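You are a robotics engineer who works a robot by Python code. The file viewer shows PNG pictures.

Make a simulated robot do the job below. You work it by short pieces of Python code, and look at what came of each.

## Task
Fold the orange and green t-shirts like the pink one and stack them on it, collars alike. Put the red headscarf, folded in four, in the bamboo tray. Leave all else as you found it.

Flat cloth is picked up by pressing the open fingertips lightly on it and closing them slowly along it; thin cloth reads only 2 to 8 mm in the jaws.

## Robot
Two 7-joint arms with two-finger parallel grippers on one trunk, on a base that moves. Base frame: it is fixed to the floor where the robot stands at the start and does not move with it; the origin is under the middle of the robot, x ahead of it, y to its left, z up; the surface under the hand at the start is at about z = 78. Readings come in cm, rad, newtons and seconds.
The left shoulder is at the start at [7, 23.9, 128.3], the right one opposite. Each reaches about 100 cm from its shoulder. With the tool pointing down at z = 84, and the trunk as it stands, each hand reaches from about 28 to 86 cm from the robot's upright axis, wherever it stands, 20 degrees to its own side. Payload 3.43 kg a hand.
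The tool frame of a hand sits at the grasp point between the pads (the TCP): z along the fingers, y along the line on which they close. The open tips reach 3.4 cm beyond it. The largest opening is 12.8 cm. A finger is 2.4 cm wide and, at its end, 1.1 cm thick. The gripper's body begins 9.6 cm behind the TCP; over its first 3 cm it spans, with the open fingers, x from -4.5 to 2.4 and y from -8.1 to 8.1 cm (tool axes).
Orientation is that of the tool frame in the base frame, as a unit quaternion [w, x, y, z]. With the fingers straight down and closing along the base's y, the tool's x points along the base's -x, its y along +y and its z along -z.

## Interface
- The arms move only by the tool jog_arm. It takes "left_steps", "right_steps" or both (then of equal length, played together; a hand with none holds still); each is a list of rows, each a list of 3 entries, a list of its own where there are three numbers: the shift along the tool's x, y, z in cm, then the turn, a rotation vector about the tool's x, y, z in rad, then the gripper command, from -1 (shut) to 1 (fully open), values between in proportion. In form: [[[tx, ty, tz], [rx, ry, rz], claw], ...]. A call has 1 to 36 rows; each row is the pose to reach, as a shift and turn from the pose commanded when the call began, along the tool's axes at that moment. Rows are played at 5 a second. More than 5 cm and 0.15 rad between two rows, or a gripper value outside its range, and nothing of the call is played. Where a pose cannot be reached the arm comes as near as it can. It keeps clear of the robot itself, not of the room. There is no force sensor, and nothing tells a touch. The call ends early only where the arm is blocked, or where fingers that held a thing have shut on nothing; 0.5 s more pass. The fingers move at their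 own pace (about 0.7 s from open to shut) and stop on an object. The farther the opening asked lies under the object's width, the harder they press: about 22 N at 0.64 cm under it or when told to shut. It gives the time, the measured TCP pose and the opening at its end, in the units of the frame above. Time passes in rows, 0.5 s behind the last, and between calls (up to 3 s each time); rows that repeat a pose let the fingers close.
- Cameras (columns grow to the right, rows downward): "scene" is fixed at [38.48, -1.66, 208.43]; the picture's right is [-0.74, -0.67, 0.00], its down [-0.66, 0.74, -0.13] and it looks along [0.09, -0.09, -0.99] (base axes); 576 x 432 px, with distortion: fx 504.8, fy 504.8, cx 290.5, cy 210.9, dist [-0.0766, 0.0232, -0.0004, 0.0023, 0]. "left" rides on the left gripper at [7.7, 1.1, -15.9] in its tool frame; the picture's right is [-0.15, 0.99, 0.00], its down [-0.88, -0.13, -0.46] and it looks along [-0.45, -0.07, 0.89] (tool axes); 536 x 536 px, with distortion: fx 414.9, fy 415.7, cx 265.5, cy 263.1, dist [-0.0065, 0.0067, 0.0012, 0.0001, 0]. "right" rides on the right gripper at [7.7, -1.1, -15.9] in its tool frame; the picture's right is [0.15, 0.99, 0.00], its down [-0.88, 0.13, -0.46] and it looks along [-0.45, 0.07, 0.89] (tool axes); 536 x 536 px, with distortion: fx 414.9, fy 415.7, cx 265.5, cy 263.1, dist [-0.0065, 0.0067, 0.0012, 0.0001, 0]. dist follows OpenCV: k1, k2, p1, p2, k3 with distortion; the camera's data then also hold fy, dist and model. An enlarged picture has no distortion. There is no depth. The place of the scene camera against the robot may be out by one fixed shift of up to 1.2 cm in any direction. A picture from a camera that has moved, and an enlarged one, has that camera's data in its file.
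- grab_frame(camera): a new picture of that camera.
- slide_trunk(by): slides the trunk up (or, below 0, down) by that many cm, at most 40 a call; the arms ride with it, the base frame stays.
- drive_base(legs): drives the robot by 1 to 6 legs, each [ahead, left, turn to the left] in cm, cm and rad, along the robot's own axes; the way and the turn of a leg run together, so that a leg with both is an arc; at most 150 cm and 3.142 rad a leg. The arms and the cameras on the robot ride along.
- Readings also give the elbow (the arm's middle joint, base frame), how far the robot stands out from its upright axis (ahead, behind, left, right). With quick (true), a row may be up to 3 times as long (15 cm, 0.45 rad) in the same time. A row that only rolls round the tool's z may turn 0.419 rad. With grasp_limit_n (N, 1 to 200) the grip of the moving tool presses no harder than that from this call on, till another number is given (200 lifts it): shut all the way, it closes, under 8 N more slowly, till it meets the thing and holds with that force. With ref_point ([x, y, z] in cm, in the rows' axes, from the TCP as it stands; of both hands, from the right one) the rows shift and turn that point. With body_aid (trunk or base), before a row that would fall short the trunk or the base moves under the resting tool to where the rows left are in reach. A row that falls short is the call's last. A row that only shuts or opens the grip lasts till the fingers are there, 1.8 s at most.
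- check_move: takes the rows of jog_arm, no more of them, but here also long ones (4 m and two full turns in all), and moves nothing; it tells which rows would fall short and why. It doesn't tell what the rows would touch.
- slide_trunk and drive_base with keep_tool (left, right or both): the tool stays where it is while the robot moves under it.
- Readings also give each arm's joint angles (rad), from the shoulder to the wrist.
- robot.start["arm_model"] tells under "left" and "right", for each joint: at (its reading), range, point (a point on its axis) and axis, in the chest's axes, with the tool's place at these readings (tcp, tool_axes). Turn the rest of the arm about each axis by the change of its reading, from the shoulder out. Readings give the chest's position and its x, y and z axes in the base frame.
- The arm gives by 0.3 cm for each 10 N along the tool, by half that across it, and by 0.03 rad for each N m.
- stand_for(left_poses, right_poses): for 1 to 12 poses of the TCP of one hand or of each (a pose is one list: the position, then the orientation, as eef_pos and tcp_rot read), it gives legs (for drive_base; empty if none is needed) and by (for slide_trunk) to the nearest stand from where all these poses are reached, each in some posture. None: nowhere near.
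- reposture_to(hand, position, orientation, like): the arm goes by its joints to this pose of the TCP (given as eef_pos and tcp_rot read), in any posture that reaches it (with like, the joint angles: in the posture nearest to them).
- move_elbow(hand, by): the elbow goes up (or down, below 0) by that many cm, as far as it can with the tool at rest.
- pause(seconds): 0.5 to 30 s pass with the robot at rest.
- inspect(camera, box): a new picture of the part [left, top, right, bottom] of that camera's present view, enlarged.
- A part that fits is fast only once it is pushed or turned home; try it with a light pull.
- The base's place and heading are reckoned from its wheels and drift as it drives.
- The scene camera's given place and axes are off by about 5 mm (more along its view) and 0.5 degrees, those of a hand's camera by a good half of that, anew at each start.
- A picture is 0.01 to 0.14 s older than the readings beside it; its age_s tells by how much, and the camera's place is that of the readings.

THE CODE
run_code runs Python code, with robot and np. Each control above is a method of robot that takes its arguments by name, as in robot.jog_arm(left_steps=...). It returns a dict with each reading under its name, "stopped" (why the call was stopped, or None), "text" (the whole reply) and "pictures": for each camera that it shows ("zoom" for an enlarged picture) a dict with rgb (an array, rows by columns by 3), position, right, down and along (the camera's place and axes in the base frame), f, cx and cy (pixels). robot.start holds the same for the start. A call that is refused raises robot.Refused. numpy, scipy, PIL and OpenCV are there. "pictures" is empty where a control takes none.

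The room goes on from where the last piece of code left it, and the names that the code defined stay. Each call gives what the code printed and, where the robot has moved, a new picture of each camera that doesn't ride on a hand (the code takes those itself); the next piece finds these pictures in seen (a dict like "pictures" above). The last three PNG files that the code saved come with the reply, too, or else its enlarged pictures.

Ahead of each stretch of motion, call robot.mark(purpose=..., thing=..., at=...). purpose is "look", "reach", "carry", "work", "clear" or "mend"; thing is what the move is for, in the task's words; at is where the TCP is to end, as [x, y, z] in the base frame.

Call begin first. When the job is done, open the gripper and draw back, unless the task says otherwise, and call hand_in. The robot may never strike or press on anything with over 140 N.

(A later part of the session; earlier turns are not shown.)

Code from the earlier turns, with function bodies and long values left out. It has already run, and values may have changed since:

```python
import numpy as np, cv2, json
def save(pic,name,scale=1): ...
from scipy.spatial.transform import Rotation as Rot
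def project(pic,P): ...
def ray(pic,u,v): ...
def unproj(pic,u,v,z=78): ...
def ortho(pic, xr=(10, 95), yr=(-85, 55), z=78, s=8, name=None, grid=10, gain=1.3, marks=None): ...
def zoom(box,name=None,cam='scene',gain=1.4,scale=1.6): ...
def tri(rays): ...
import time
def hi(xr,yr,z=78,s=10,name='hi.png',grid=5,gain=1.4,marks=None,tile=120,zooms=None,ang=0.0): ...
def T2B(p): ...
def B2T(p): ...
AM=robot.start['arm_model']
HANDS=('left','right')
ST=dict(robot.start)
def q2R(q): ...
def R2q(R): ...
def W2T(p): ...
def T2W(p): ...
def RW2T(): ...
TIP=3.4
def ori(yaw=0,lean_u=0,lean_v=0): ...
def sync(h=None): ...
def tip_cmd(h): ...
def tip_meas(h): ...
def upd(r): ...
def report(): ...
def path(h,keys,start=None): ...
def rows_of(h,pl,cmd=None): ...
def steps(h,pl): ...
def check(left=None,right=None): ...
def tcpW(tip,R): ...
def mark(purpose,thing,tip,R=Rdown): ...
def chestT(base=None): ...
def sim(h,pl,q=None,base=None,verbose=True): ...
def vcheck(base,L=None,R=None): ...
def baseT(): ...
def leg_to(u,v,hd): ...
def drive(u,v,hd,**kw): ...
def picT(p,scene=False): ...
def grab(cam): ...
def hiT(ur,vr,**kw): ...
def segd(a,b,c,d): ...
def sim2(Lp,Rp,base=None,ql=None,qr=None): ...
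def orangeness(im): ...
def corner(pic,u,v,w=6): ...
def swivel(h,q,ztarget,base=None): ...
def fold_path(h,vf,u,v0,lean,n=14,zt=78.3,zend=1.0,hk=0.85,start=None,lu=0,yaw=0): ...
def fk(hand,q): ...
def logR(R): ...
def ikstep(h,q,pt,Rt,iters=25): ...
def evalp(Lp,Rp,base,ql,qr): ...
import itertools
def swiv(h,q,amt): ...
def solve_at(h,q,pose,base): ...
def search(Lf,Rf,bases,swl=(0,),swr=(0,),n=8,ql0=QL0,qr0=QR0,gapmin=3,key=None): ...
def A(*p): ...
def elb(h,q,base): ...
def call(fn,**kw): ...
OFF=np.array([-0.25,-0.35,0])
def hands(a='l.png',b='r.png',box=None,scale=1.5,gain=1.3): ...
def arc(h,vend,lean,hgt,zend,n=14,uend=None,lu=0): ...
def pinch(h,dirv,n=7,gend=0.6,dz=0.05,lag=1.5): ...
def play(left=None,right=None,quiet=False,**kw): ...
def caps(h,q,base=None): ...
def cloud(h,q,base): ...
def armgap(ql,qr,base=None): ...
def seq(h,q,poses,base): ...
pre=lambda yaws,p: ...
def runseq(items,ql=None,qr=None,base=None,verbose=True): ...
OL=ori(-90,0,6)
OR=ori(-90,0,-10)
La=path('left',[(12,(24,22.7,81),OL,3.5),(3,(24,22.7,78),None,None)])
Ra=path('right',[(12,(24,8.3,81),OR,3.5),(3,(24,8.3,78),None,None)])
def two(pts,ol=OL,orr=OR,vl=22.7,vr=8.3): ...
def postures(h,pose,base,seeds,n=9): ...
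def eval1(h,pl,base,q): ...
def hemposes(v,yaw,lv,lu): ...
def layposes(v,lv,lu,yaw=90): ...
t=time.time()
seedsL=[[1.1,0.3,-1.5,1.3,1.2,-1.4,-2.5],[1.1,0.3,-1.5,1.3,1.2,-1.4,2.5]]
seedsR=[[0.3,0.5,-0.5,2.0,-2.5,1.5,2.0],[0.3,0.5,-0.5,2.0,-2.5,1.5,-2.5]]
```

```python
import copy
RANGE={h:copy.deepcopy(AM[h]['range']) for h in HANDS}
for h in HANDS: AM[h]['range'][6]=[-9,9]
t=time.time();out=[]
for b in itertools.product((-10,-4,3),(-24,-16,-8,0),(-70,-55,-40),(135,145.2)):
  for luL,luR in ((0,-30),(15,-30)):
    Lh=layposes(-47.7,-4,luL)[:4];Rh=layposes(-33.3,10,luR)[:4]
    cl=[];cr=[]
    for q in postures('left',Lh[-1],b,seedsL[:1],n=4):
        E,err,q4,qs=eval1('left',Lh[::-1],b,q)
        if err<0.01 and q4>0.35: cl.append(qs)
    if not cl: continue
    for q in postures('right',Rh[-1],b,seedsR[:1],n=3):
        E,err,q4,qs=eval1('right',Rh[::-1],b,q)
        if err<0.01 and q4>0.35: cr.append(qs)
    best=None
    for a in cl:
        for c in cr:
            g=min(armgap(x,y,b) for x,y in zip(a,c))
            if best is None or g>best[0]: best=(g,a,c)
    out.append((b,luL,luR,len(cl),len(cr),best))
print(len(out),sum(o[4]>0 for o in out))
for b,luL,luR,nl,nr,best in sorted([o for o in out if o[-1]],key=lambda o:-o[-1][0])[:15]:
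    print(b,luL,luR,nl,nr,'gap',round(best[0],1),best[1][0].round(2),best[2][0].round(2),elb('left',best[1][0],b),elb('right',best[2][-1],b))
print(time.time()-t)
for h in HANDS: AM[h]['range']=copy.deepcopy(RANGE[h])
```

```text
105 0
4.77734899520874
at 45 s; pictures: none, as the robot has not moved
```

```python
for h in HANDS: AM[h]['range'][6]=[-9,9]
seedsR=[[0.3,0.3,-0.5,2.0,0.5,-1.5,0.]]
t=time.time();out=[]
for b in itertools.product((-10,-4,3),(-24,-16,-8,0),(-70,-55,-40),(135,145.2)):
  for luL,luR in ((0,-15),(0,-30),(15,-30),(15,-15)):
    Lh=layposes(-47.7,-4,luL)[:4];Rh=layposes(-33.3,10,luR)[:4]
    cl=[];cr=[]
    for q in postures('left',Lh[-1],b,seedsL[:1],n=4):
        E,err,q4,qs=eval1('left',Lh[::-1],b,q)
        if err<0.01 and q4>0.35: cl.append(qs)
    if not cl: continue
    for q in postures('right',Rh[-1],b,seedsR[:1],n=3):
        E,err,q4,qs=eval1('right',Rh[::-1],b,q)
        if err<0.01 and q4>0.35: cr.append(qs)
    best=None
    for a in cl[::2]:
        for c in cr[::2]:
            g=min(armgap(x,y,b) for x,y in zip(a,c))
            if best is None or g>best[0]: best=(g,a,c)
    out.append((b,luL,luR,len(cl),len(cr),best))
print(len(out),sum(o[4]>0 for o in out))
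for b,luL,luR,nl,nr,best in sorted([o for o in out if o[-1]],key=lambda o:-o[-1][0])[:20]:
    print(b,luL,luR,nl,nr,'gap',round(best[0],1),best[1][0].round(2),best[2][0].round(2),elb('left',best[1][0],b),elb('right',best[2][-1],b))
print(time.time()-t)
for h in HANDS: AM[h]['range']=copy.deepcopy(RANGE[h])
```

```text
210 18
(-4, 0, -70, 145.2) 15 -30 9 5 gap 8.0 [ 1.31  0.5  -2.24  1.16  2.06 -0.77 -3.07] [ 0.63 -0.12 -1.53  1.32  0.3  -1.03 -1.22] [ 50.5 -26.5 133.2] [-19.9 -43.7 114.3]
(-10, -8, -55, 145.2) 15 -30 9 6 gap 8.0 [ 1.15  0.41 -1.87  1.05  1.75 -1.04 -3.17] [ 0.85 -0.13 -1.84  1.34  0.35 -1.06 -0.66] [ 46.1 -21.5 128. ] [ -7.8 -58.3 122. ]
(-10, 0, -55, 145.2) 15 -30 9 7 gap 8.0 [ 1.03  0.14 -1.41  0.53  1.47 -1.28 -3.41] [ 0.9  -0.04 -1.79  1.3   0.42 -0.95 -0.77] [ 36.9 -20.3 123.6] [-13.2 -54.8 125.2]
(-10, 0, -55, 135) 15 -15 9 5 gap 6.0 [ 1.43  0.24 -2.21  0.94  2.2  -1.04 -3.27] [ 1.09 -0.12 -1.71  1.36  0.82 -1.3  -0.91] [ 43.4 -21.3 127.5] [ -5.6 -55.2 124.1]
(-4, 0, -55, 145.2) 15 -15 9 7 gap 6.0 [ 1.    0.18 -1.44  0.79  1.42 -1.27 -3.19] [ 0.93 -0.03 -1.78  1.36  0.65 -1.19 -0.88] [ 43.8 -18.6 122.5] [ -6.  -55.2 126.7]
(3, 0, -70, 145.2) 15 -15 9 6 gap 6.0 [ 0.91  0.53 -1.43  1.28  1.36 -1.19 -2.8 ] [ 0.92 -0.13 -1.88  1.42  0.64 -1.18 -0.96] [ 56.2 -20.2 122. ] [ -9.1 -52.4 127.3]
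(-4, -8, -55, 145.2) 15 -15 9 3 gap 6.0 [ 1.32  0.3  -2.27  1.2   2.   -0.78 -3.06] [ 0.43 -0.15 -1.21  1.4   0.12 -1.48 -1.3 ] [ 50.7 -26.4 133.1] [  1.3 -59.6 127. ]
(-10, -8, -40, 145.2) 15 -15 9 6 gap 6.0 [ 1.21 -0.08 -2.28  0.58  2.24 -1.06 -3.51] [ 0.9   0.01 -1.71  1.37  0.61 -1.29 -0.69] [ 36.6 -23.4 128.6] [  5.1 -61.  129.1]
(-10, 0, -55, 145.2) 0 -30 9 7 gap 5.8 [ 1.19  0.17 -1.96  0.85  1.58 -1.06 -3.  ] [ 0.9  -0.04 -1.79  1.3   0.42 -0.95 -0.77] [ 39.4 -21.2 128.4] [-13.2 -54.8 125.2]
(-4, 0, -70, 145.2) 0 -30 9 5 gap 5.8 [ 0.75  0.5  -1.11  1.3   0.92 -1.46 -2.8 ] [ 0.43 -0.16 -1.24  1.32  0.16 -1.09 -1.51] [ 47.2 -17.8 117.8] [-19.9 -33.9 107.3]
(-10, -8, -55, 145.2) 0 -30 9 6 gap 5.8 [ 1.    0.42 -1.58  1.24  1.16 -1.26 -2.85] [ 0.85 -0.13 -1.84  1.34  0.35 -1.06 -0.66] [ 44.8 -19.3 123.6] [ -7.8 -58.3 122. ]
(3, 0, -70, 145.2) 0 -15 9 6 gap 5.1 [ 1.2   0.43 -1.98  1.37  1.35 -1.03 -2.42] [ 0.53 -0.11 -1.36  1.42  0.28 -1.41 -1.41] [ 54.8 -27.4 129.5] [-10.5 -50.4 123. ]
(-10, 0, -55, 135) 0 -15 9 5 gap 5.1 [ 1.35  0.28 -1.93  1.14  1.57 -1.18 -2.85] [ 0.75 -0.16 -1.23  1.36  0.42 -1.55 -1.27] [ 44.1 -19.8 125. ] [ -5.8 -54.7 122. ]
(-4, 0, -55, 145.2) 0 -15 9 7 gap 5.1 [ 1.02  0.18 -1.57  0.99  1.18 -1.27 -2.87] [ 0.56 -0.06 -1.23  1.36  0.28 -1.41 -1.31] [ 44.  -19.  123.2] [ -7.  -54.1 124.1]
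(-4, -8, -55, 145.2) 0 -15 9 3 gap 4.3 [ 1.35  0.24 -2.29  1.34  1.55 -0.84 -2.57] [ 0.88 -0.13 -1.82  1.4   0.6  -1.28 -0.76] [ 49.2 -28.4 134. ] [  0.5 -59.1 125.3]
(-10, -16, -40, 145.2) 15 -15 9 6 gap 3.4 [ 1.31  0.14 -2.3   1.06  2.08 -0.87 -3.31] [ 0.5  -0.15 -1.24  1.34  0.15 -1.51 -1.03] [ 44.1 -25.2 132.4] [ 11.6 -62.3 129.4]
(-10, -8, -40, 145.2) 0 -15 9 6 gap 2.1 [ 1.3  -0.07 -2.32  0.9   1.84 -0.91 -3.04] [ 0.66  0.   -1.35  1.38  0.35 -1.43 -0.97] [ 38.  -23.8 131.8] [  4.  -60.6 126.9]
(-10, -16, -40, 145.2) 0 -15 9 6 gap -2.9 [ 1.35  0.12 -2.31  1.27  1.6  -0.85 -2.8 ] [ 0.5  -0.15 -1.24  1.34  0.15 -1.51 -1.03] [ 43.8 -26.3 133.9] [ 11.6 -62.3 129.4]
13.132290601730347
at 45 s; pictures: none, as the robot has not moved
```

```python
def pair(c,phi,d,z,yl,yr,lvl=6,lvr=-10,lul=0,lur=0):
    """hands about centre c; phi = turn of the pair (deg)"""
    Rz=Rot.from_euler('z',phi,degrees=True).as_matrix(); e=Rz@A(0,1,0); c=A(c[0],c[1],z)
    return (c+e*d/2,Rz@ori(yl,lul,lvl),0),(c-e*d/2,Rz@ori(yr,lur,lvr),0)
def unzip(l): return [a for a,b in l],[b for a,b in l]
def ride(pose,b0,b1):
    c0,C0=chestT(b0);c1,C1=chestT(b1); return (c1+C1@C0.T@(pose[0]-c0),C1@C0.T@pose[1],pose[2])
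H=(4,-18,20,145.2)
La=path('left',[(8,(24,22.7,81),OL,3.5),(2,(24,22.7,78),None,None)]);Ra=path('right',[(8,(24,8.3,81),OR,3.5),(2,(24,8.3,78),None,None)])
Lh=hemposes(22.7,-90,6,-15);Rh=hemposes(8.3,-90,-10,-15)
lift=unzip([pair((58,15.5),0,14.4,88,-90,-90,lul=-10,lur=-10),pair((52,12),0,14.4,99,-90,-90,lul=-10,lur=-10),pair((50,5),-15,14.4,105,-90,-90,lul=-10,lur=-10),pair((48,-2),-35,14.4,105,-90,-90,lul=-10,lur=-5)])
m,ql,qr=runseq([('base',H),('move',La,Ra),('sw','left',-3),('move',Lh,Rh),('move',*lift)])
for SB in [(0,0,-65,145.2),(3,0,-70,145.2),(2,-3,-62,145.2)]:
    print(SB)
    l,r=ride(lift[0][-1],H,SB),ride(lift[1][-1],H,SB); ph0=-35+SB[2]-H[2]; c0=(l[0]+r[0])[:2]/2
    turn=unzip([pair(c0+(A(22,-40.5)-c0)*s,ph0+(-180-ph0)*s,14.4,105-3*s,-90,-90,lvl=4,lul=-10,lur=-5+25*s) for s in np.linspace(0,1,6)])
    lay=unzip([pair((u,-40.5),-180,14.4,z,-90,-90,lvl=4,lul=-10,lur=20) for u,z in [(26,94),(32,88),(38.5,83),(43,83)]])
    runseq([('move',*turn),('move',*lay)],ql,qr,SB)
```

```text
base {'ev': 35.4, 'err': 0.001, 'gap': 17.9, 'q4': 1.31} L [ -1.3  35.4 113.3] [ 0.16  0.77 -1.05  2.19  0.5  -1.56  0.79] R [ 50.3 -29.8 118. ] [ 0.86  0.15 -1.42  1.31 -2.25  1.42 -1.63]
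move {'ev': 44.1, 'err': 0.002, 'gap': 3.5, 'q4': 1.45} L [  1.1  43.2 122.4] [ 0.44  1.01 -1.38  1.92  0.79 -1.03 -0.88] R [ 39.7 -25.9 110.2] [ 0.62 -0.02 -1.78  1.59 -2.62  1.34  0.56]
sw {'ev': 10.1, 'err': 0.003, 'gap': 4.8, 'q4': 1.59} L [ -6.1  10.1 103.1] [-0.23  0.12  0.16  1.92  0.25 -1.76 -2.01] R [ 39.7 -25.9 110.2] [ 0.62 -0.02 -1.78  1.59 -2.62  1.34  0.56]
move {'ev': 27.2, 'err': 0.003, 'gap': 4.7, 'q4': 0.42} L [ 22.7  23.2 111.4] [ 0.57  0.22 -0.43  1.24  0.52 -1.57 -1.6 ] R [ 54.4 -27.8 124.6] [ 1.07  0.14 -1.72  1.28 -2.15  1.07  0.09]
move {'ev': 35.5, 'err': 0.08, 'gap': 2.2, 'q4': 1.41} L [ 27.2  31.5 120.8] [ 0.88  0.41 -1.03  1.91  1.07 -1.75 -1.3 ] R [ 58.  -37.2 129.2] [ 1.17  0.38 -1.6   2.23 -2.12  1.7   1.22]
(0, 0, -65, 145.2)
move {'ev': -18.9, 'err': 0.08, 'gap': 1.6, 'q4': 1.68} L [ 48.6 -24.2 124. ] [ 1.01  0.3  -1.24  1.68  1.22 -1.68 -2.32] R [-11.8 -49.7 119.7] [ 0.91  0.26 -1.54  2.23 -2.52  1.69  2.25]
move {'ev': -19.1, 'err': 0.141, 'gap': 4.7, 'q4': 1.26} L [ 55.5 -22.7 132.5] [ 1.28  0.46 -2.09  1.26  1.59 -0.86 -2.66] R [  3.  -39.5 116.8] [ 0.83 -0.16 -1.71  1.27 -2.6   1.13  2.09]
(3, 0, -70, 145.2)
move {'ev': -23.3, 'err': 0.08, 'gap': 1.6, 'q4': 1.75} L [ 51.  -26.6 123.3] [ 0.98  0.35 -1.22  1.75  1.21 -1.68 -2.22] R [-12.4 -48.5 119.8] [ 0.92  0.25 -1.56  2.23 -2.5   1.66  2.2 ]
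move {'ev': -19.2, 'err': 0.086, 'gap': 5.4, 'q4': 1.28} L [ 58.  -24.  129.3] [ 1.17  0.54 -1.9   1.28  1.57 -0.95 -2.75] R [  0.3 -41.  116.6] [ 0.84 -0.1  -1.74  1.39 -2.57  1.1   2.05]
(2, -3, -62, 145.2)
move {'ev': -19.2, 'err': 0.152, 'gap': 1.6, 'q4': 1.74} L [ 50.  -25.7 123.2] [ 0.99  0.25 -1.27  1.74  1.21 -1.69 -2.26] R [ -6.5 -52.9 119.4] [ 0.91  0.24 -1.59  2.23 -2.51  1.73  2.35]
move {'ev': -19.9, 'err': 0.056, 'gap': 5.8, 'q4': 1.26} L [ 57.  -23.8 130.8] [ 1.24  0.42 -2.04  1.26  1.62 -0.91 -2.75] R [  8.5 -46.3 121.9] [ 1.01 -0.15 -2.    1.41 -2.51  1.07  2.45]
at 45 s; pictures: none, as the robot has not moved
```

```python
OL=ori(90,0,10);OR=ori(90,0,-6)
La=path('left',[(8,(24,22.7,81),OL,3.5),(2,(24,22.7,78),None,None)])
Lh=hemposes(22.7,90,10,-15);Rh=hemposes(8.3,90,-6,-15)
m,ql,qr=runseq([('base',H)])
qr=solve_at('right',[0.3,0.2,-1.2,1.8,0.4,-1.6,0.],(A(24,8.3,86),OR),H);print(qr.round(2),elb('right',qr,H))
QRflip=qr.copy()
lift=unzip([pair(c,ph,14.4,z,90,90,lvl=10,lvr=-6,lul=-10,lur=lr) for c,ph,z,lr in [((58,15.5),0,88,-10),((54,14),0,99,-10),((52,10),-15,105,-10),((52,8),-35,105,-5)]])
m,ql,qr=runseq([('move',La,[(A(24,8.3,81),OR,0)]*10),('move',Lh,Rh),('move',*lift)],ql,qr,H)
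for SB in [(0,0,-65,145.2),(3,0,-70,145.2),(-3,0,-60,145.2)]:
    print(SB)
    l,r=ride(lift[0][-1],H,SB),ride(lift[1][-1],H,SB); ph0=-35+SB[2]-H[2]; c0=(l[0]+r[0])[:2]/2; print(c0)
    turn=unzip([pair(c0+(A(22,-40.5)-c0)*s,ph0+(-180-ph0)*s,14.4,105-3*s,90,90,lvl=8,lvr=-4,lul=-10,lur=-5+25*s) for s in np.linspace(0,1,6)])
    lay=unzip([pair((u,-40.5),-180,14.4,z,90,90,lvl=8,lvr=-4,lul=-10,lur=20) for u,z in [(26,94),(32,88),(38.5,83),(43,83)]])
    runseq([('move',*turn),('move',*lay)],ql,qr,SB)
```

```text
base {'ev': 35.4, 'err': 0.001, 'gap': 17.9, 'q4': 1.31} L [ -1.3  35.4 113.3] [ 0.16  0.77 -1.05  2.19  0.5  -1.56  0.79] R [ 50.3 -29.8 118. ] [ 0.86  0.15 -1.42  1.31 -2.25  1.42 -1.63]
[ 0.42 -0.06 -1.43  1.74  0.39 -1.74  0.31] [ 33.  -26.5 106.7]
move {'ev': 36.7, 'err': 0.003, 'gap': -4.0, 'q4': 1.62} L [ -8.3  33.3 112.9] [-0.11  0.76 -0.5   1.89  0.77 -1.36  1.77] R [ 32.2 -27.3 106.1] [ 0.39 -0.05 -1.45  1.62  0.36 -1.61  0.28]
move {'ev': 34.9, 'err': 0.004, 'gap': 4.7, 'q4': 0.28} L [ 22.7  27.6 113.9] [ 0.64  0.34 -0.63  1.2   0.77 -1.46  1.62] R [ 51.1 -27.1 119.9] [ 0.92  0.09 -1.44  1.22  0.82 -1.3  -0.06]
move {'ev': 35.3, 'err': 0.003, 'gap': 4.7, 'q4': 1.36} L [ 25.4  33.6 121.3] [ 0.86  0.47 -0.84  1.67  1.14 -1.77  1.52] R [ 56.6 -30.1 127.8] [ 1.14  0.21 -1.47  1.94  1.04 -1.75  1.05]
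(0, 0, -65, 145.2)
[ 30.0845378 -45.5512962]
move {'ev': -16.8, 'err': 0.001, 'gap': 3.5, 'q4': 1.6} L [ 46.9 -24.9 123. ] [ 0.98  0.26 -1.17  1.6   1.23 -1.77  0.78] R [-15.  -46.6 115.5] [ 0.76  0.3  -1.33  2.26  0.66 -1.72  2.08]
move {'ev': -19.4, 'err': 0.002, 'gap': 5.4, 'q4': 1.01} L [ 49.9 -19.4 120. ] [ 0.87  0.38 -1.2   1.01  1.18 -1.42  0.11] R [  0.7 -36.6 113.1] [ 0.68 -0.14 -1.44  1.25  0.51 -1.18  1.82]
(3, 0, -70, 145.2)
[ 29. -48.]
move {'ev': -21.3, 'err': 0.07, 'gap': 3.5, 'q4': 1.67} L [ 49.3 -27.1 122.2] [ 0.95  0.31 -1.15  1.69  1.22 -1.77  0.88] R [-14.4 -47.4 118.2] [ 0.86  0.28 -1.43  2.2   0.74 -1.63  2.08]
move {'ev': -19.8, 'err': 0.001, 'gap': 5.4, 'q4': 1.17} L [ 54.1 -19.8 119.3] [ 0.81  0.48 -1.17  1.17  1.17 -1.42  0.24] R [  0.9 -37.2 113.8] [ 0.72 -0.14 -1.55  1.29  0.56 -1.16  1.85]
(-3, 0, -60, 145.2)
[ 30.94011411 -42.75591953]
move {'ev': -12.1, 'err': 0.001, 'gap': 3.5, 'q4': 1.51} L [ 44.1 -22.8 123.8] [ 1.01  0.2  -1.2   1.51  1.23 -1.76  0.67] R [-14.3 -48.  115.7] [ 0.76  0.31 -1.31  2.24  0.65 -1.73  2.13]
move {'ev': -19.2, 'err': 0.002, 'gap': 5.3, 'q4': 0.8} L [ 45.  -19.8 121.1] [ 0.93  0.25 -1.22  0.8   1.18 -1.41 -0.04] R [  0.9 -37.4 113.7] [ 0.71 -0.12 -1.4   1.2   0.52 -1.16  1.85]
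at 45 s; pictures: none, as the robot has not moved
```

```python
mark('reach','orange t-shirt',(24,8.3,81))
drive(4,-18,20,keep_tool='both')
q0=np.array(ST['right_joint angles']);c,C=chestT()
for tgt in [(40,-4,90),(32,0,88),(26,4,86)]:
    q1=solve_at('right',[0.45,0.1,-1.3,1.8,0.4,-1.6,0.],(A(*tgt),OR),None); print(tgt,q1.round(2))
    for s in np.linspace(0,1,7):
        q=q0+s*(q1-q0);p,R,pts,ax=fk('right',q);print('  ',(C@(p+TIP*R[:,2])+c).round(0),round(armgap(ST['left_joint angles'],q),1))
```

```text
t 49.8 stopped None base [0.39, -18.36, 0.132] chest z 145.26
left tip [23.14 12.57 82.96] err [0. 0. 0.] rot err 0.0 open 4.02 elbow [ -4.3  32.4 111.5] q [0.01, 0.721, -0.876, 2.21, 0.44, -1.613, 0.681]
right tip [54.63  3.17 83.96] err [0. 0. 0.] rot err 0.0 open 3.94 elbow [ 50.9 -30.2 117.7] q [0.859, 0.155, -1.428, 1.353, -2.267, 1.433, -1.597]
baseT [  4.  -18.2  19.7]
(40, -4, 90) [ 0.62  0.34 -1.34  2.01  0.68 -1.68  0.24]
   [54.  3. 84.] 17.9
   [40. 17. 92.] 12.7
   [ 38.  25. 106.] 9.2
   [ 47.  26. 114.] 13.0
   [ 55.  21. 108.] 16.1
   [52. 11. 96.] 13.5
   [40. -4. 90.] 11.6
(32, 0, 88) [ 0.53  0.19 -1.4   1.97  0.54 -1.73  0.32]
   [54.  3. 84.] 17.9
   [39. 17. 91.] 11.2
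   [ 34.  26. 105.] 5.7
   [ 41.  28. 113.] 7.9
   [ 48.  25. 106.] 9.2
   [44. 15. 94.] 5.1
   [32. -0. 88.] 3.6
(26, 4, 86) [ 0.45  0.05 -1.46  1.87  0.44 -1.73  0.36]
   [54.  3. 84.] 17.9
   [37. 18. 90.] 10.0
   [ 32.  27. 104.] 3.3
   [ 37.  30. 111.] 4.4
   [ 43.  28. 104.] 4.2
   [38. 19. 92.] -1.2
   [26.  4. 86.] -1.6
at 50 s; pictures: scene
```

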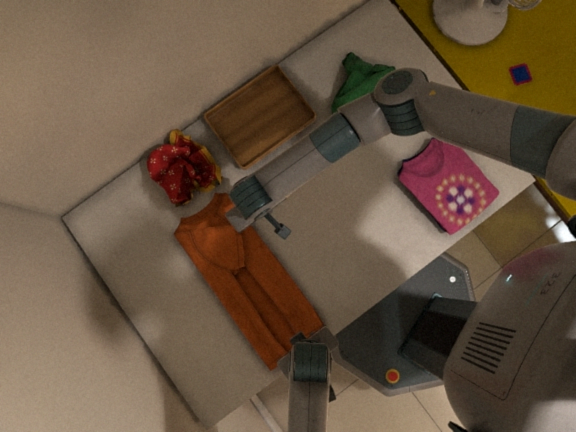

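```python
La=path('left',[(12,(24.1,22.5,83),OL,3.6)])
E,err,q4,qs=eval1('left',La,None,ST['left_joint angles']);print(E[:,1].max(),err,qs[-1].round(2),steps('left',La))
mark('reach','orange t-shirt',(24.1,22.5,83),OL)
if E[:,1].max()<37.5 and play(La,None):
    q1=solve_at('right',[0.45,0.1,-1.3,1.8,0.4,-1.6,0.],(A(33,-1,87),OR),None)
    mark('reach','orange t-shirt',(24.1,8.3,83),OR)
    try:
        r=call('reposture_to',hand='right',position=tcpW((33,-1,87),OR),orientation=R2q(RW2T().T@OR),like=[float(x) for x in q1])
    except robot.Refused as e: print('refused',e)
```

```text
32.37326838346291 0.0020687694718531276 [-0.2   0.6  -0.21  2.03  0.7  -1.64  1.65] (0.89, 0.131)
t 53.5 stopped None base [0.39, -18.36, 0.132] chest z 145.26
left tip [24.21 22.31 83.01] err [ 0.11 -0.19  0.01] rot err 0.004 open 3.7 elbow [ -9.8  27.5 109.6] q [-0.211, 0.599, -0.204, 2.046, 0.695, -1.644, 1.648]
right tip [54.67  3.17 83.98] err [0.04 0.   0.02] rot err 0.002 open 3.94 elbow [ 50.8 -30.1 117.7] q [0.86, 0.155, -1.428, 1.351, -2.265, 1.435, -1.599]
t 59.9 stopped None base [0.39, -18.36, 0.132] chest z 145.25
left tip [24.17 22.27 83.  ] err [0. 0. 0.] rot err 0.0 open 3.7 elbow [ -9.8  27.5 109.6] q [-0.211, 0.597, -0.204, 2.044, 0.695, -1.646, 1.648]
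right tip [33.01 -1.07 87.01] err [0. 0. 0.] rot err 0.0 open 3.94 elbow [ 41.  -36.5 108.4] q [0.508, 0.215, -1.389, 1.972, 0.524, -1.717, 0.29]
at 60 s; pictures: scene
```

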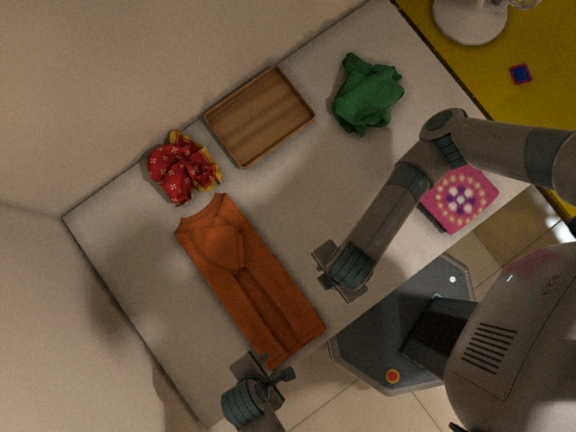

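```python
Lc,Rc=hands()
ortho(Lc,xr=(15,45),yr=(0,30),s=25,name='o1.png',grid=2,z=78.4);ortho(Rc,xr=(15,55),yr=(-5,30),s=20,name='o2.png',grid=2,z=78.4)
hiT((15,72),(0,30),s=16,tile=140,grid=2)
```

```text
at 60 s; pictures: o1.png, o2.png, hi.png
```

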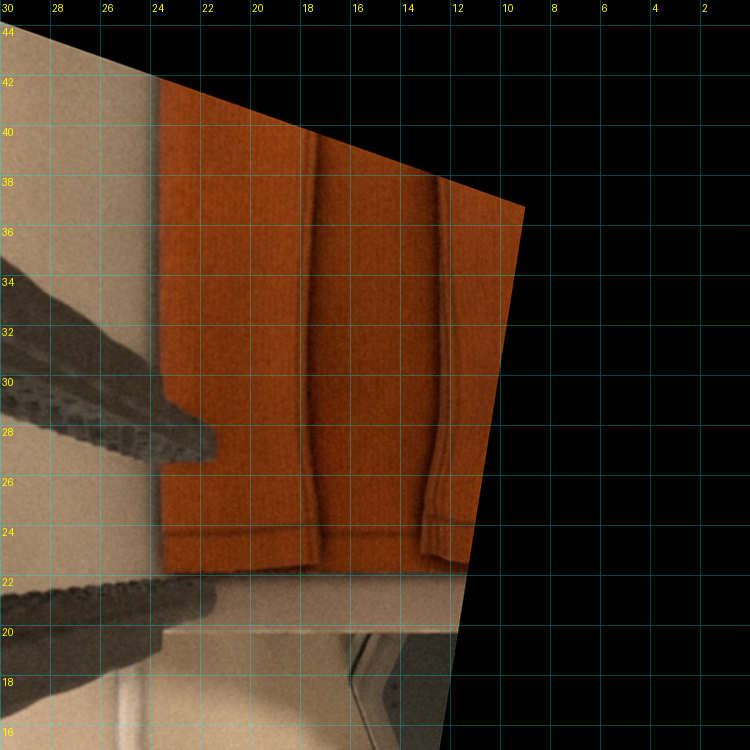

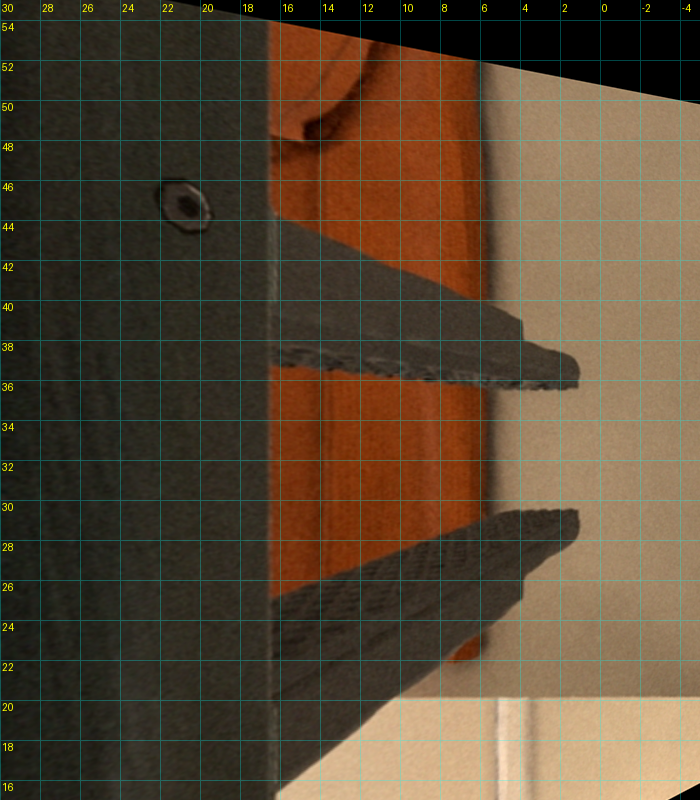

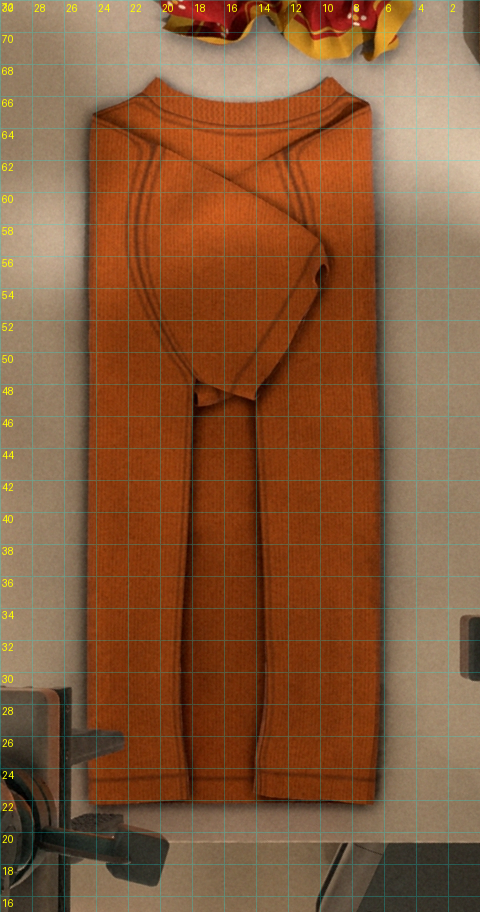

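```python
OFF=OFF+A(-0.4,0.75,0)
Lp=path('left',[(7,(24.2,22.5,80.6),OL,3.6),(4,(24.2,22.5,78.25),None,None)]);Rp=path('right',[(7,(24.2,8.4,80.6),OR,3.6),(4,(24.2,8.4,78.2),None,None)])
print(evalp(Lp,Rp,None,ST['left_joint angles'],ST['right_joint angles'])[0]);print(robot.check_move(left_steps=rows_of('left',Lp),right_steps=rows_of('right',Rp))['text'])
mark('reach','orange t-shirt',(24.2,8.4,78.2),OR)
play(Lp,Rp)
Lc,Rc=hands()
```

```text
{'ev': 28.2, 'err': 0.003, 'gap': 4.5, 'q4': 1.57}
every row is in reach
t 62.8 stopped None base [0.39, -18.36, 0.132] chest z 145.33
left tip [24.27 22.49 78.58] err [ 0.07 -0.01  0.33] rot err 0.004 open 3.62 elbow [ -9.5  26.5 108.6] q [-0.204, 0.553, -0.243, 1.922, 0.641, -1.548, 1.599]
right tip [24.22  8.47 78.46] err [0.02 0.07 0.26] rot err 0.006 open 3.54 elbow [ 33.3 -27.  106.4] q [0.415, -0.033, -1.515, 1.578, 0.374, -1.531, 0.316]
at 63 s; pictures: scene, hands.png
```

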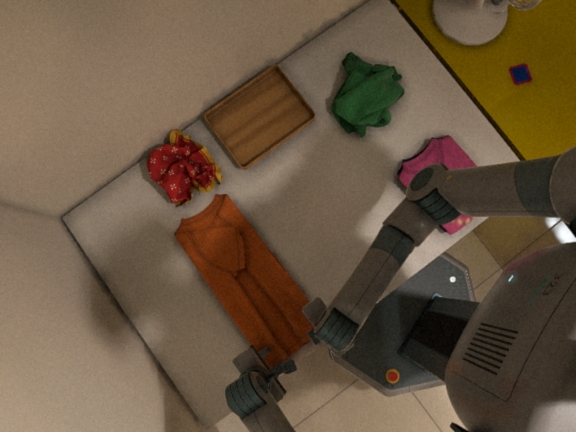

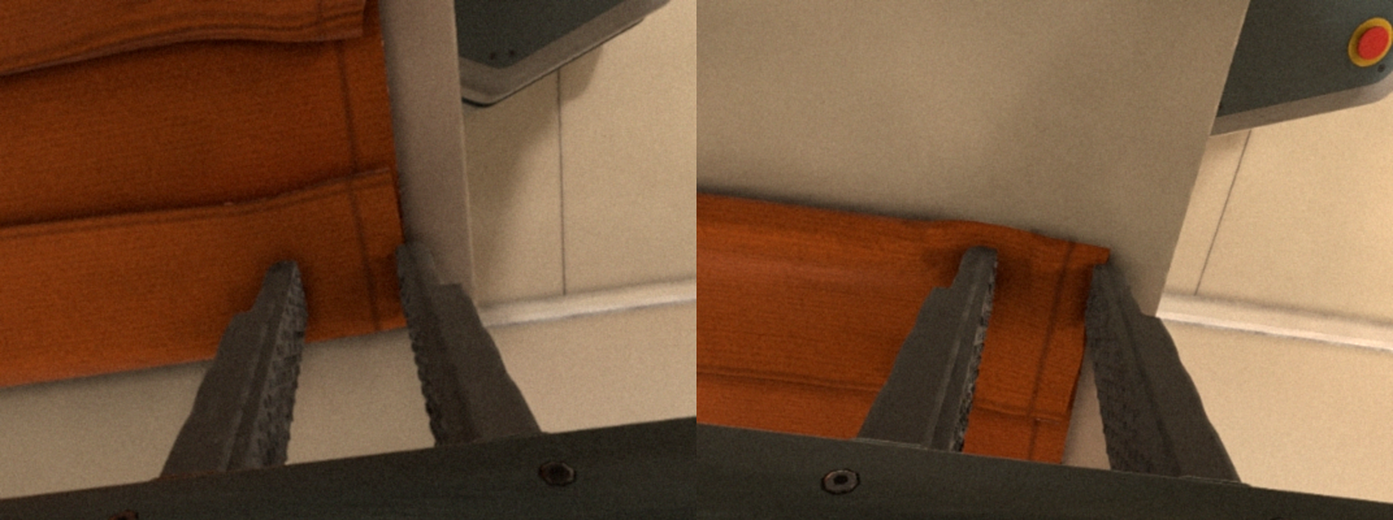

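```python
mark('work','orange t-shirt',(25.6,8.4,78.2),OR)
play(pinch('left',(1,0),n=7,gend=0.8),pinch('right',(1,0),n=7,gend=0.8))
Lc,Rc=hands()
zoom([180,130,380,280],'z1.png',cam='left');zoom([180,130,380,280],'z2.png',cam='right')
```

```text
t 65.9 stopped None base [0.39, -18.36, 0.132] chest z 145.31
left tip [25.62 22.56 78.58] err [0.02 0.06 0.28] rot err 0.006 open 0.43 elbow [ -8.3  26.5 108.2] q [-0.171, 0.539, -0.253, 1.904, 0.634, -1.56, 1.599]
right tip [25.51  8.51 78.48] err [-0.09  0.11  0.23] rot err 0.005 open 0.35 elbow [ 34.  -27.2 106.6] q [0.429, -0.021, -1.496, 1.574, 0.398, -1.52, 0.295]
at 66 s; pictures: scene, hands.png, z1.png, z2.png
```

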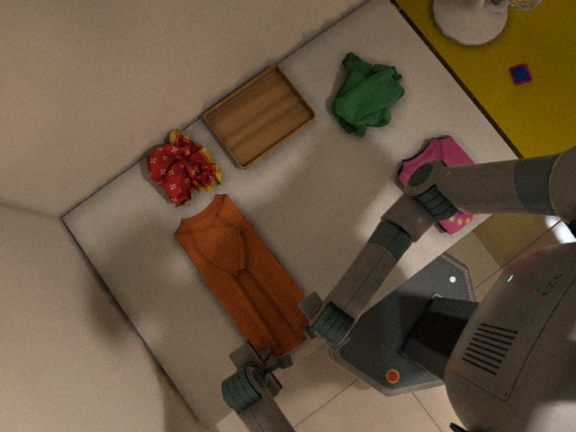

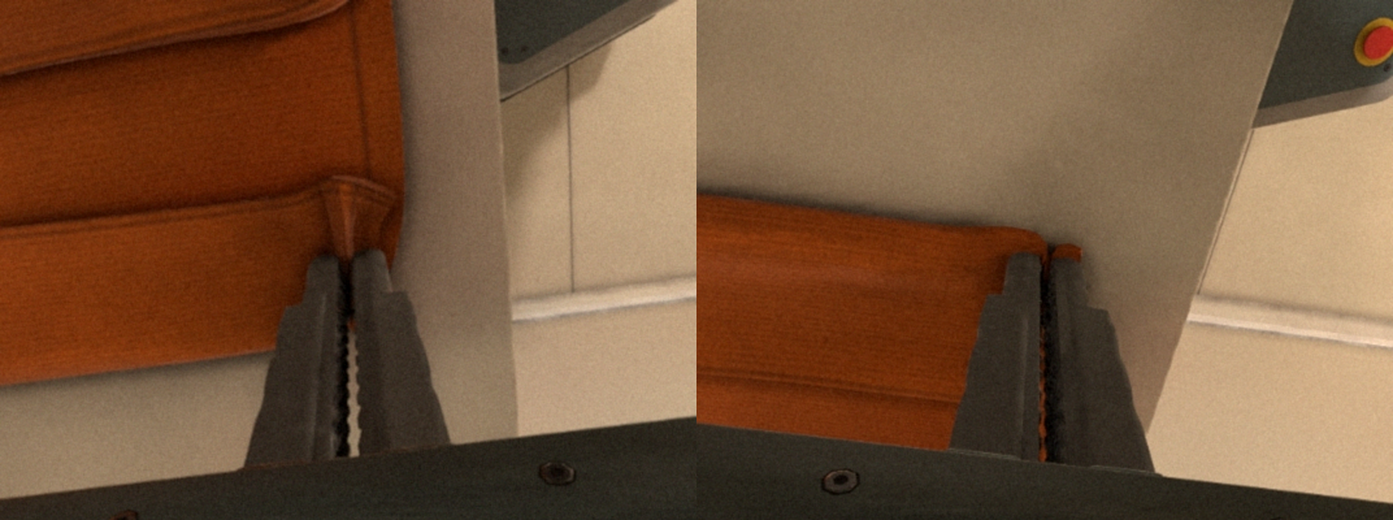

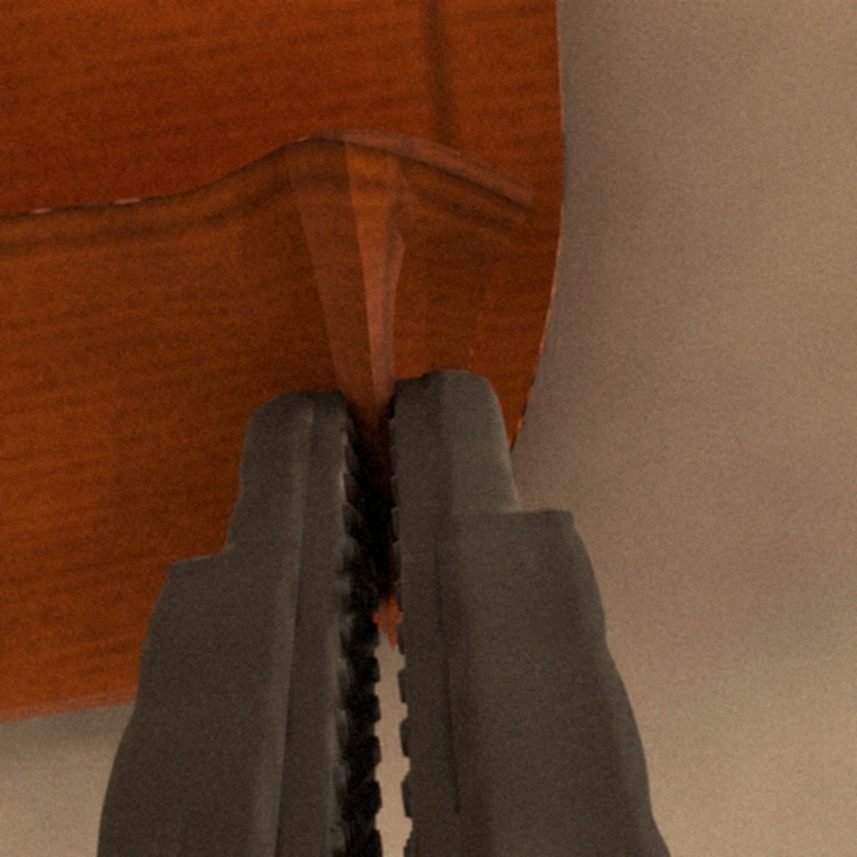

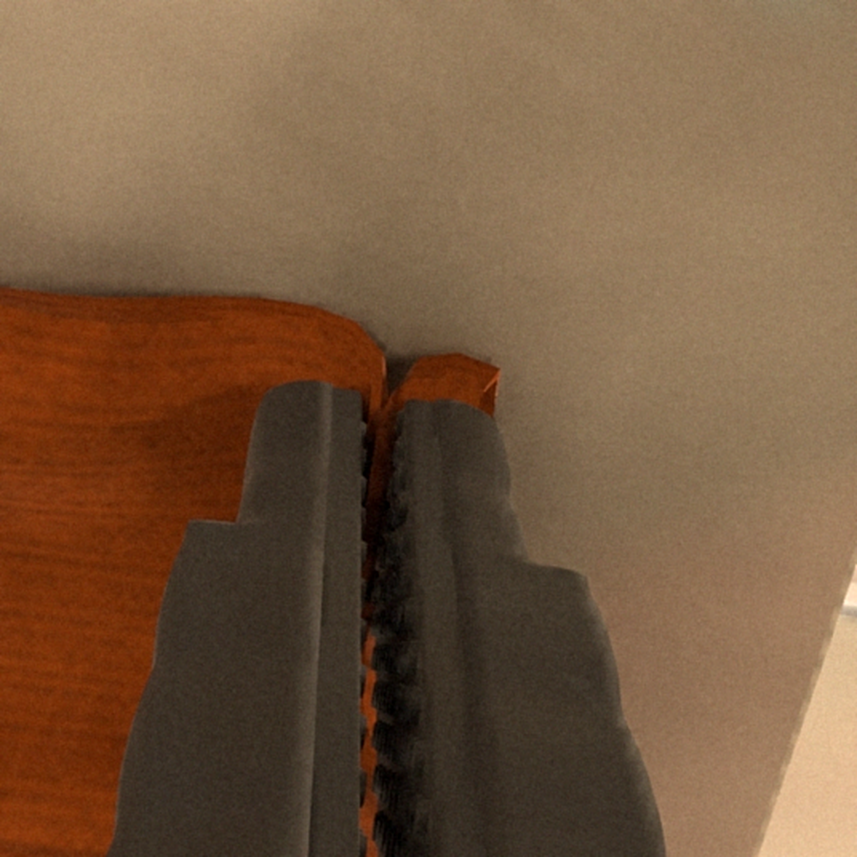

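```python
def uarc(h,uend,hgt,zend,n=24,lu=-15,vend=None,luend=0):
    p0,R0_=tip_cmd(h); out=[]; vend=p0[1] if vend is None else vend
    for i in range(1,n+1):
        s=i/n; s=0.5*s+0.5*(3*s*s-2*s**3); a=np.pi*s; w=(1-np.cos(a))/2; w=0.6*w+0.4*s
        Rl=Rot.from_rotvec(np.radians([0,lu*np.sin(a)+luend*s,0])).as_matrix()
        out.append((A(p0[0]+(uend-p0[0])*w,p0[1]+(vend-p0[1])*w,p0[2]+hgt*np.sin(a)+(zend-p0[2])*s),Rl@R0_,0))
    return out
LH=uarc('left',60.3,13.5,80.6,lu=-12,luend=-5);RH=uarc('right',60.3,13.5,80.6,lu=-12,luend=-5)
print(evalp(LH,RH,None,ST['left_joint angles'],ST['right_joint angles'])[0],steps('left',LH));print(robot.check_move(left_steps=rows_of('left',LH),right_steps=rows_of('right',RH))['text'])
mark('work','orange t-shirt',(60.3,8.4,80.6),OR)
play(LH[:8],RH[:8])
Lc,Rc=hands()
```

```text
{'ev': 28.6, 'err': 0.003, 'gap': 4.4, 'q4': 0.98} (2.41, 0.027)
every row is in reach
t 68.4 stopped None base [0.38, -18.36, 0.132] chest z 145.19
left tip [33.93 22.52 89.86] err [0.03 0.02 0.05] rot err 0.006 open 0.41 elbow [ -4.3  28.6 108.3] q [-0.049, 0.55, -0.202, 2.119, 0.707, -1.677, 1.693]
right tip [33.88  8.49 89.82] err [-0.02  0.09  0.04] rot err 0.005 open 0.32 elbow [ 39.9 -25.8 109.7] q [0.585, -0.007, -1.456, 1.819, 0.382, -1.817, 0.332]
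at 68 s; pictures: scene, hands.png
```

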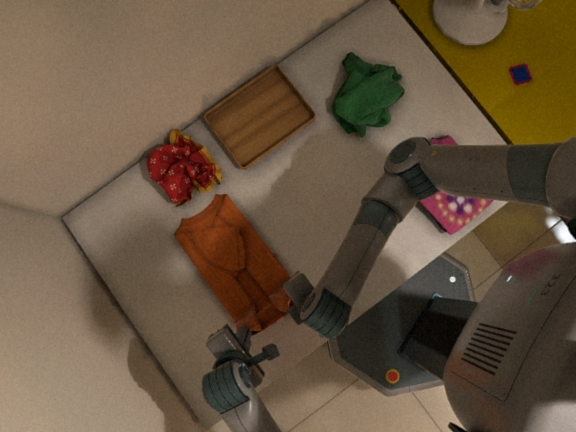

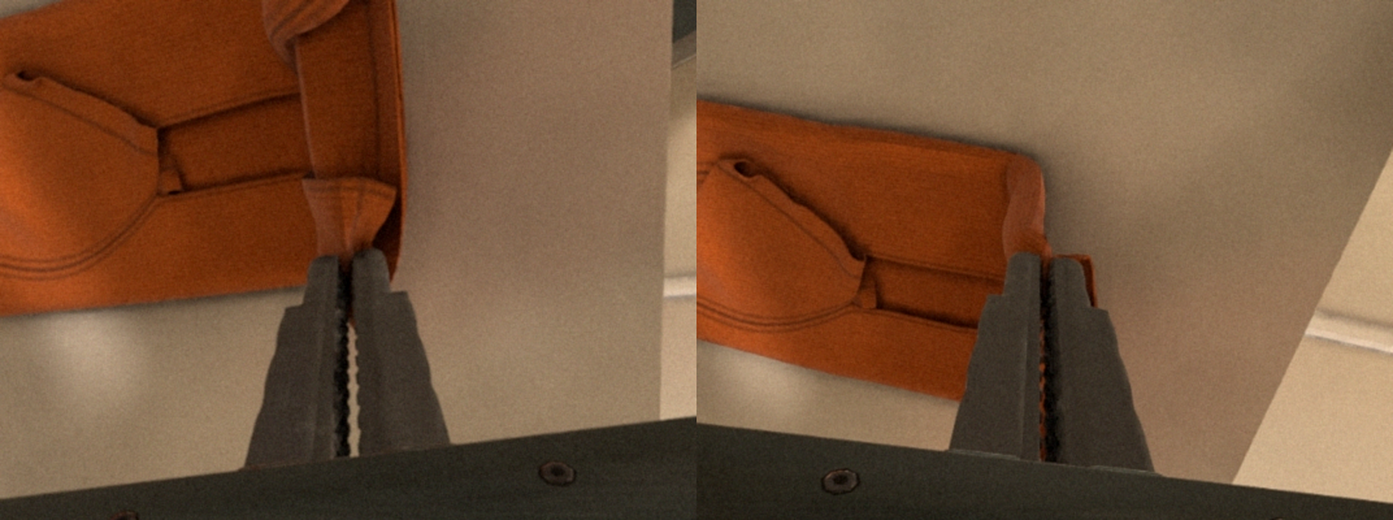

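```python
play(LH[8:],RH[8:])
Lc,Rc=hands();hiT((35,72),(0,30),s=24,tile=140,grid=2,z=79)
```

```text
t 72.2 stopped None base [0.39, -18.36, 0.132] chest z 145.28
left tip [60.27 22.58 80.58] err [-0.03  0.08 -0.02] rot err 0.006 open 0.41 elbow [ 24.2  22.8 111.8] q [0.59, 0.188, -0.436, 1.033, 0.567, -1.45, 1.461]
right tip [60.33  8.43 80.63] err [0.03 0.03 0.03] rot err 0.002 open 0.32 elbow [ 47.2 -25.8 115.5] q [0.777, 0.049, -1.241, 1.084, 0.688, -1.283, -0.243]
at 72 s; pictures: scene, hands.png, hi.png
```

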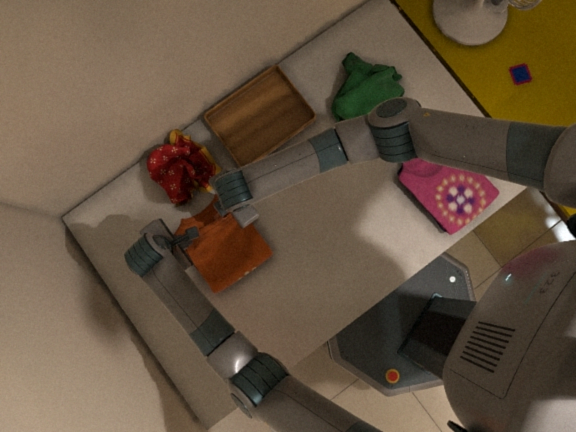

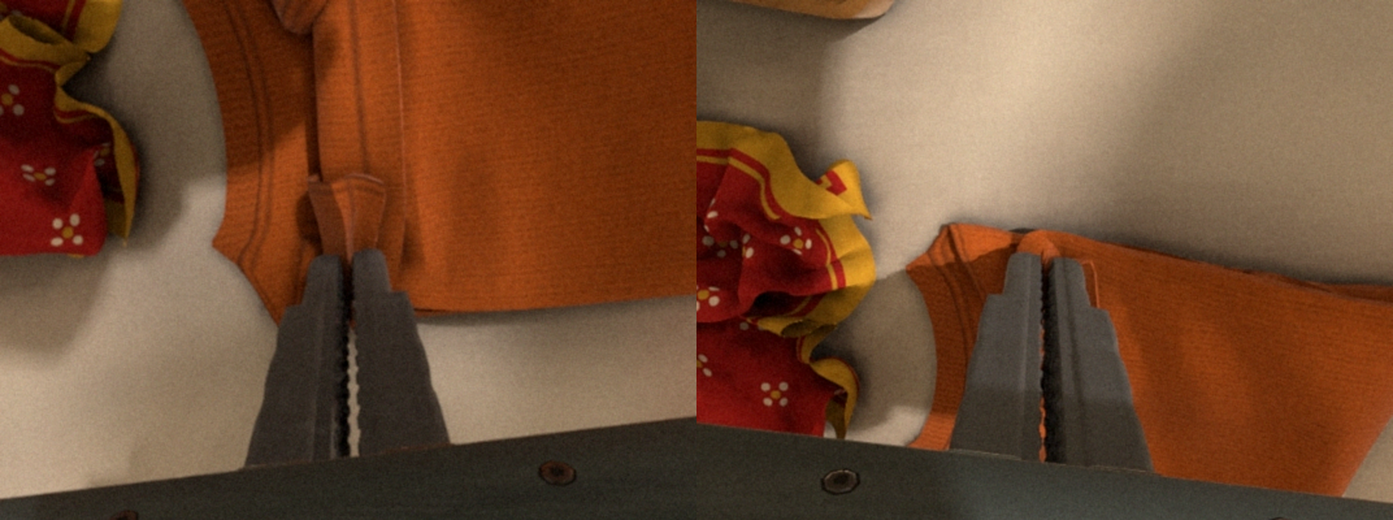

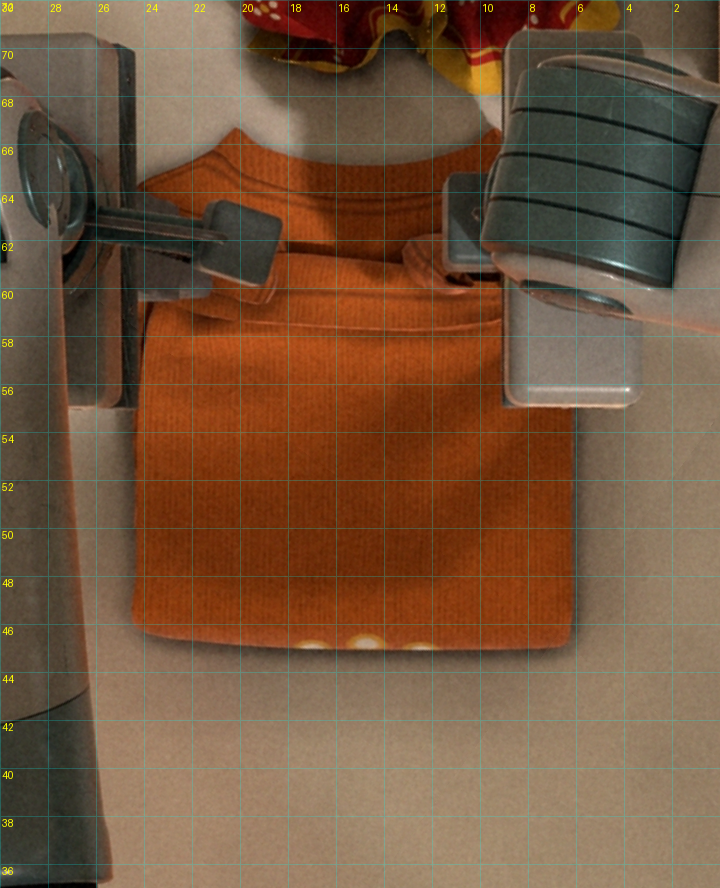

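```python
oL=ori(90,-10,10);oR=ori(90,-10,-6)
Lp=path('left',[(2,(59.3,22.5,80.5),None,0),(4,(59.5,22.5,80.3),oL,3.4),(8,(65.6,22.5,80.1),None,3.0),(3,(64.5,22.5,83.0),OL,4.6)])
Rp=path('right',[(2,(59.8,8.4,80.5),None,0),(4,(60.0,8.4,80.25),oR,3.4),(8,(65.6,8.4,80.05),None,3.0),(3,(64.5,8.4,83.0),OR,4.6)])
print(evalp(Lp,Rp,None,ST['left_joint angles'],ST['right_joint angles'])[0],steps('left',Lp));print(robot.check_move(left_steps=rows_of('left',Lp),right_steps=rows_of('right',Rp))['text'])
mark('work','orange t-shirt',(64.5,8.4,83),OR)
play(Lp,Rp)
Lc,Rc=hands();hiT((35,72),(0,30),s=24,tile=140,grid=2,z=79)
```

```text
{'ev': 23.2, 'err': 0.002, 'gap': 4.4, 'q4': 0.67} (1.36, 0.058)
every row is in reach
t 76.9 stopped None base [0.39, -18.36, 0.132] chest z 145.28
left tip [64.56 22.58 83.03] err [0.06 0.08 0.03] rot err 0.002 open 4.59 elbow [ 31.6  21.3 117.3] q [0.789, 0.094, -0.443, 0.717, 0.546, -1.466, 1.414]
right tip [64.52  8.4  82.94] err [ 0.02  0.   -0.06] rot err 0.004 open 4.62 elbow [ 48.9 -23.7 118.2] q [0.855, 0.016, -1.159, 0.908, 0.826, -1.302, -0.419]
at 77 s; pictures: scene, hands.png, hi.png
```

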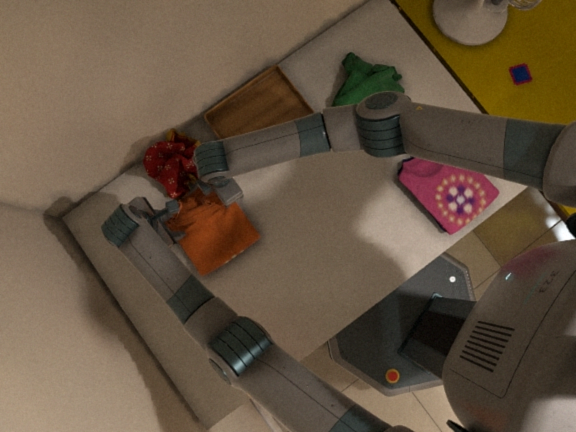

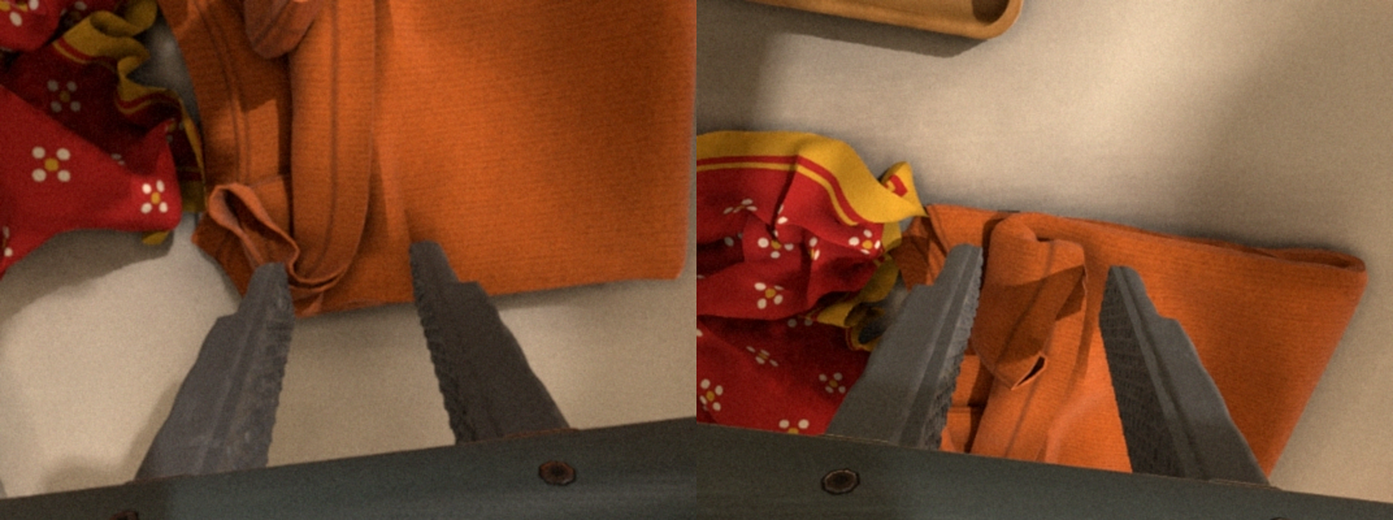

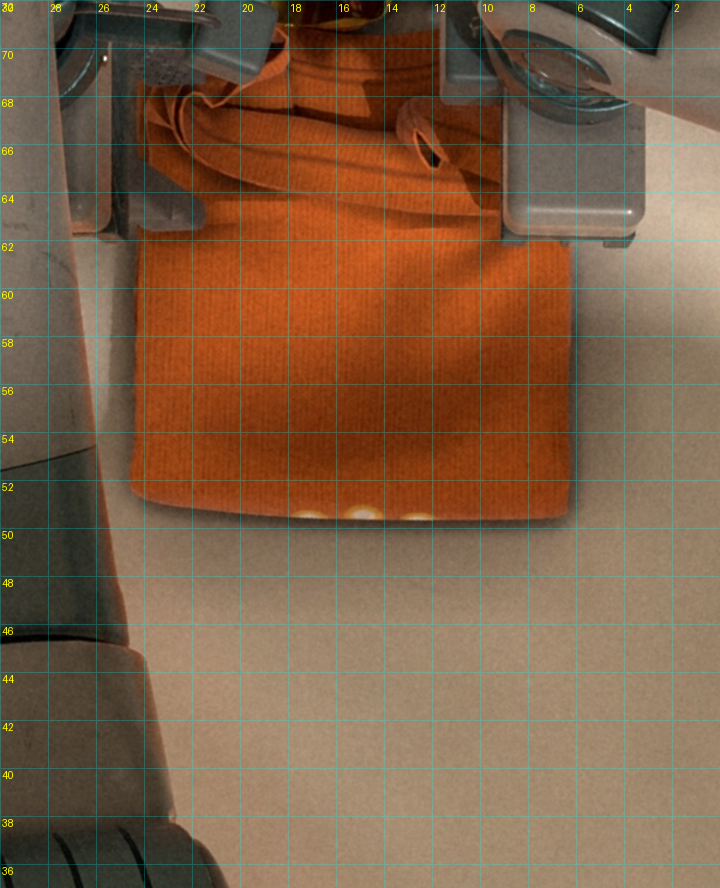

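```python
zoom([60,0,360,300],'z1.png',cam='left',gain=1.6);zoom([120,130,420,400],'z2.png',cam='right',gain=1.3)
hiT((48,78),(2,30),s=32,tile=96,grid=2,z=79.5)
```

```text
at 77 s; pictures: z1.png, z2.png, hi.png
```

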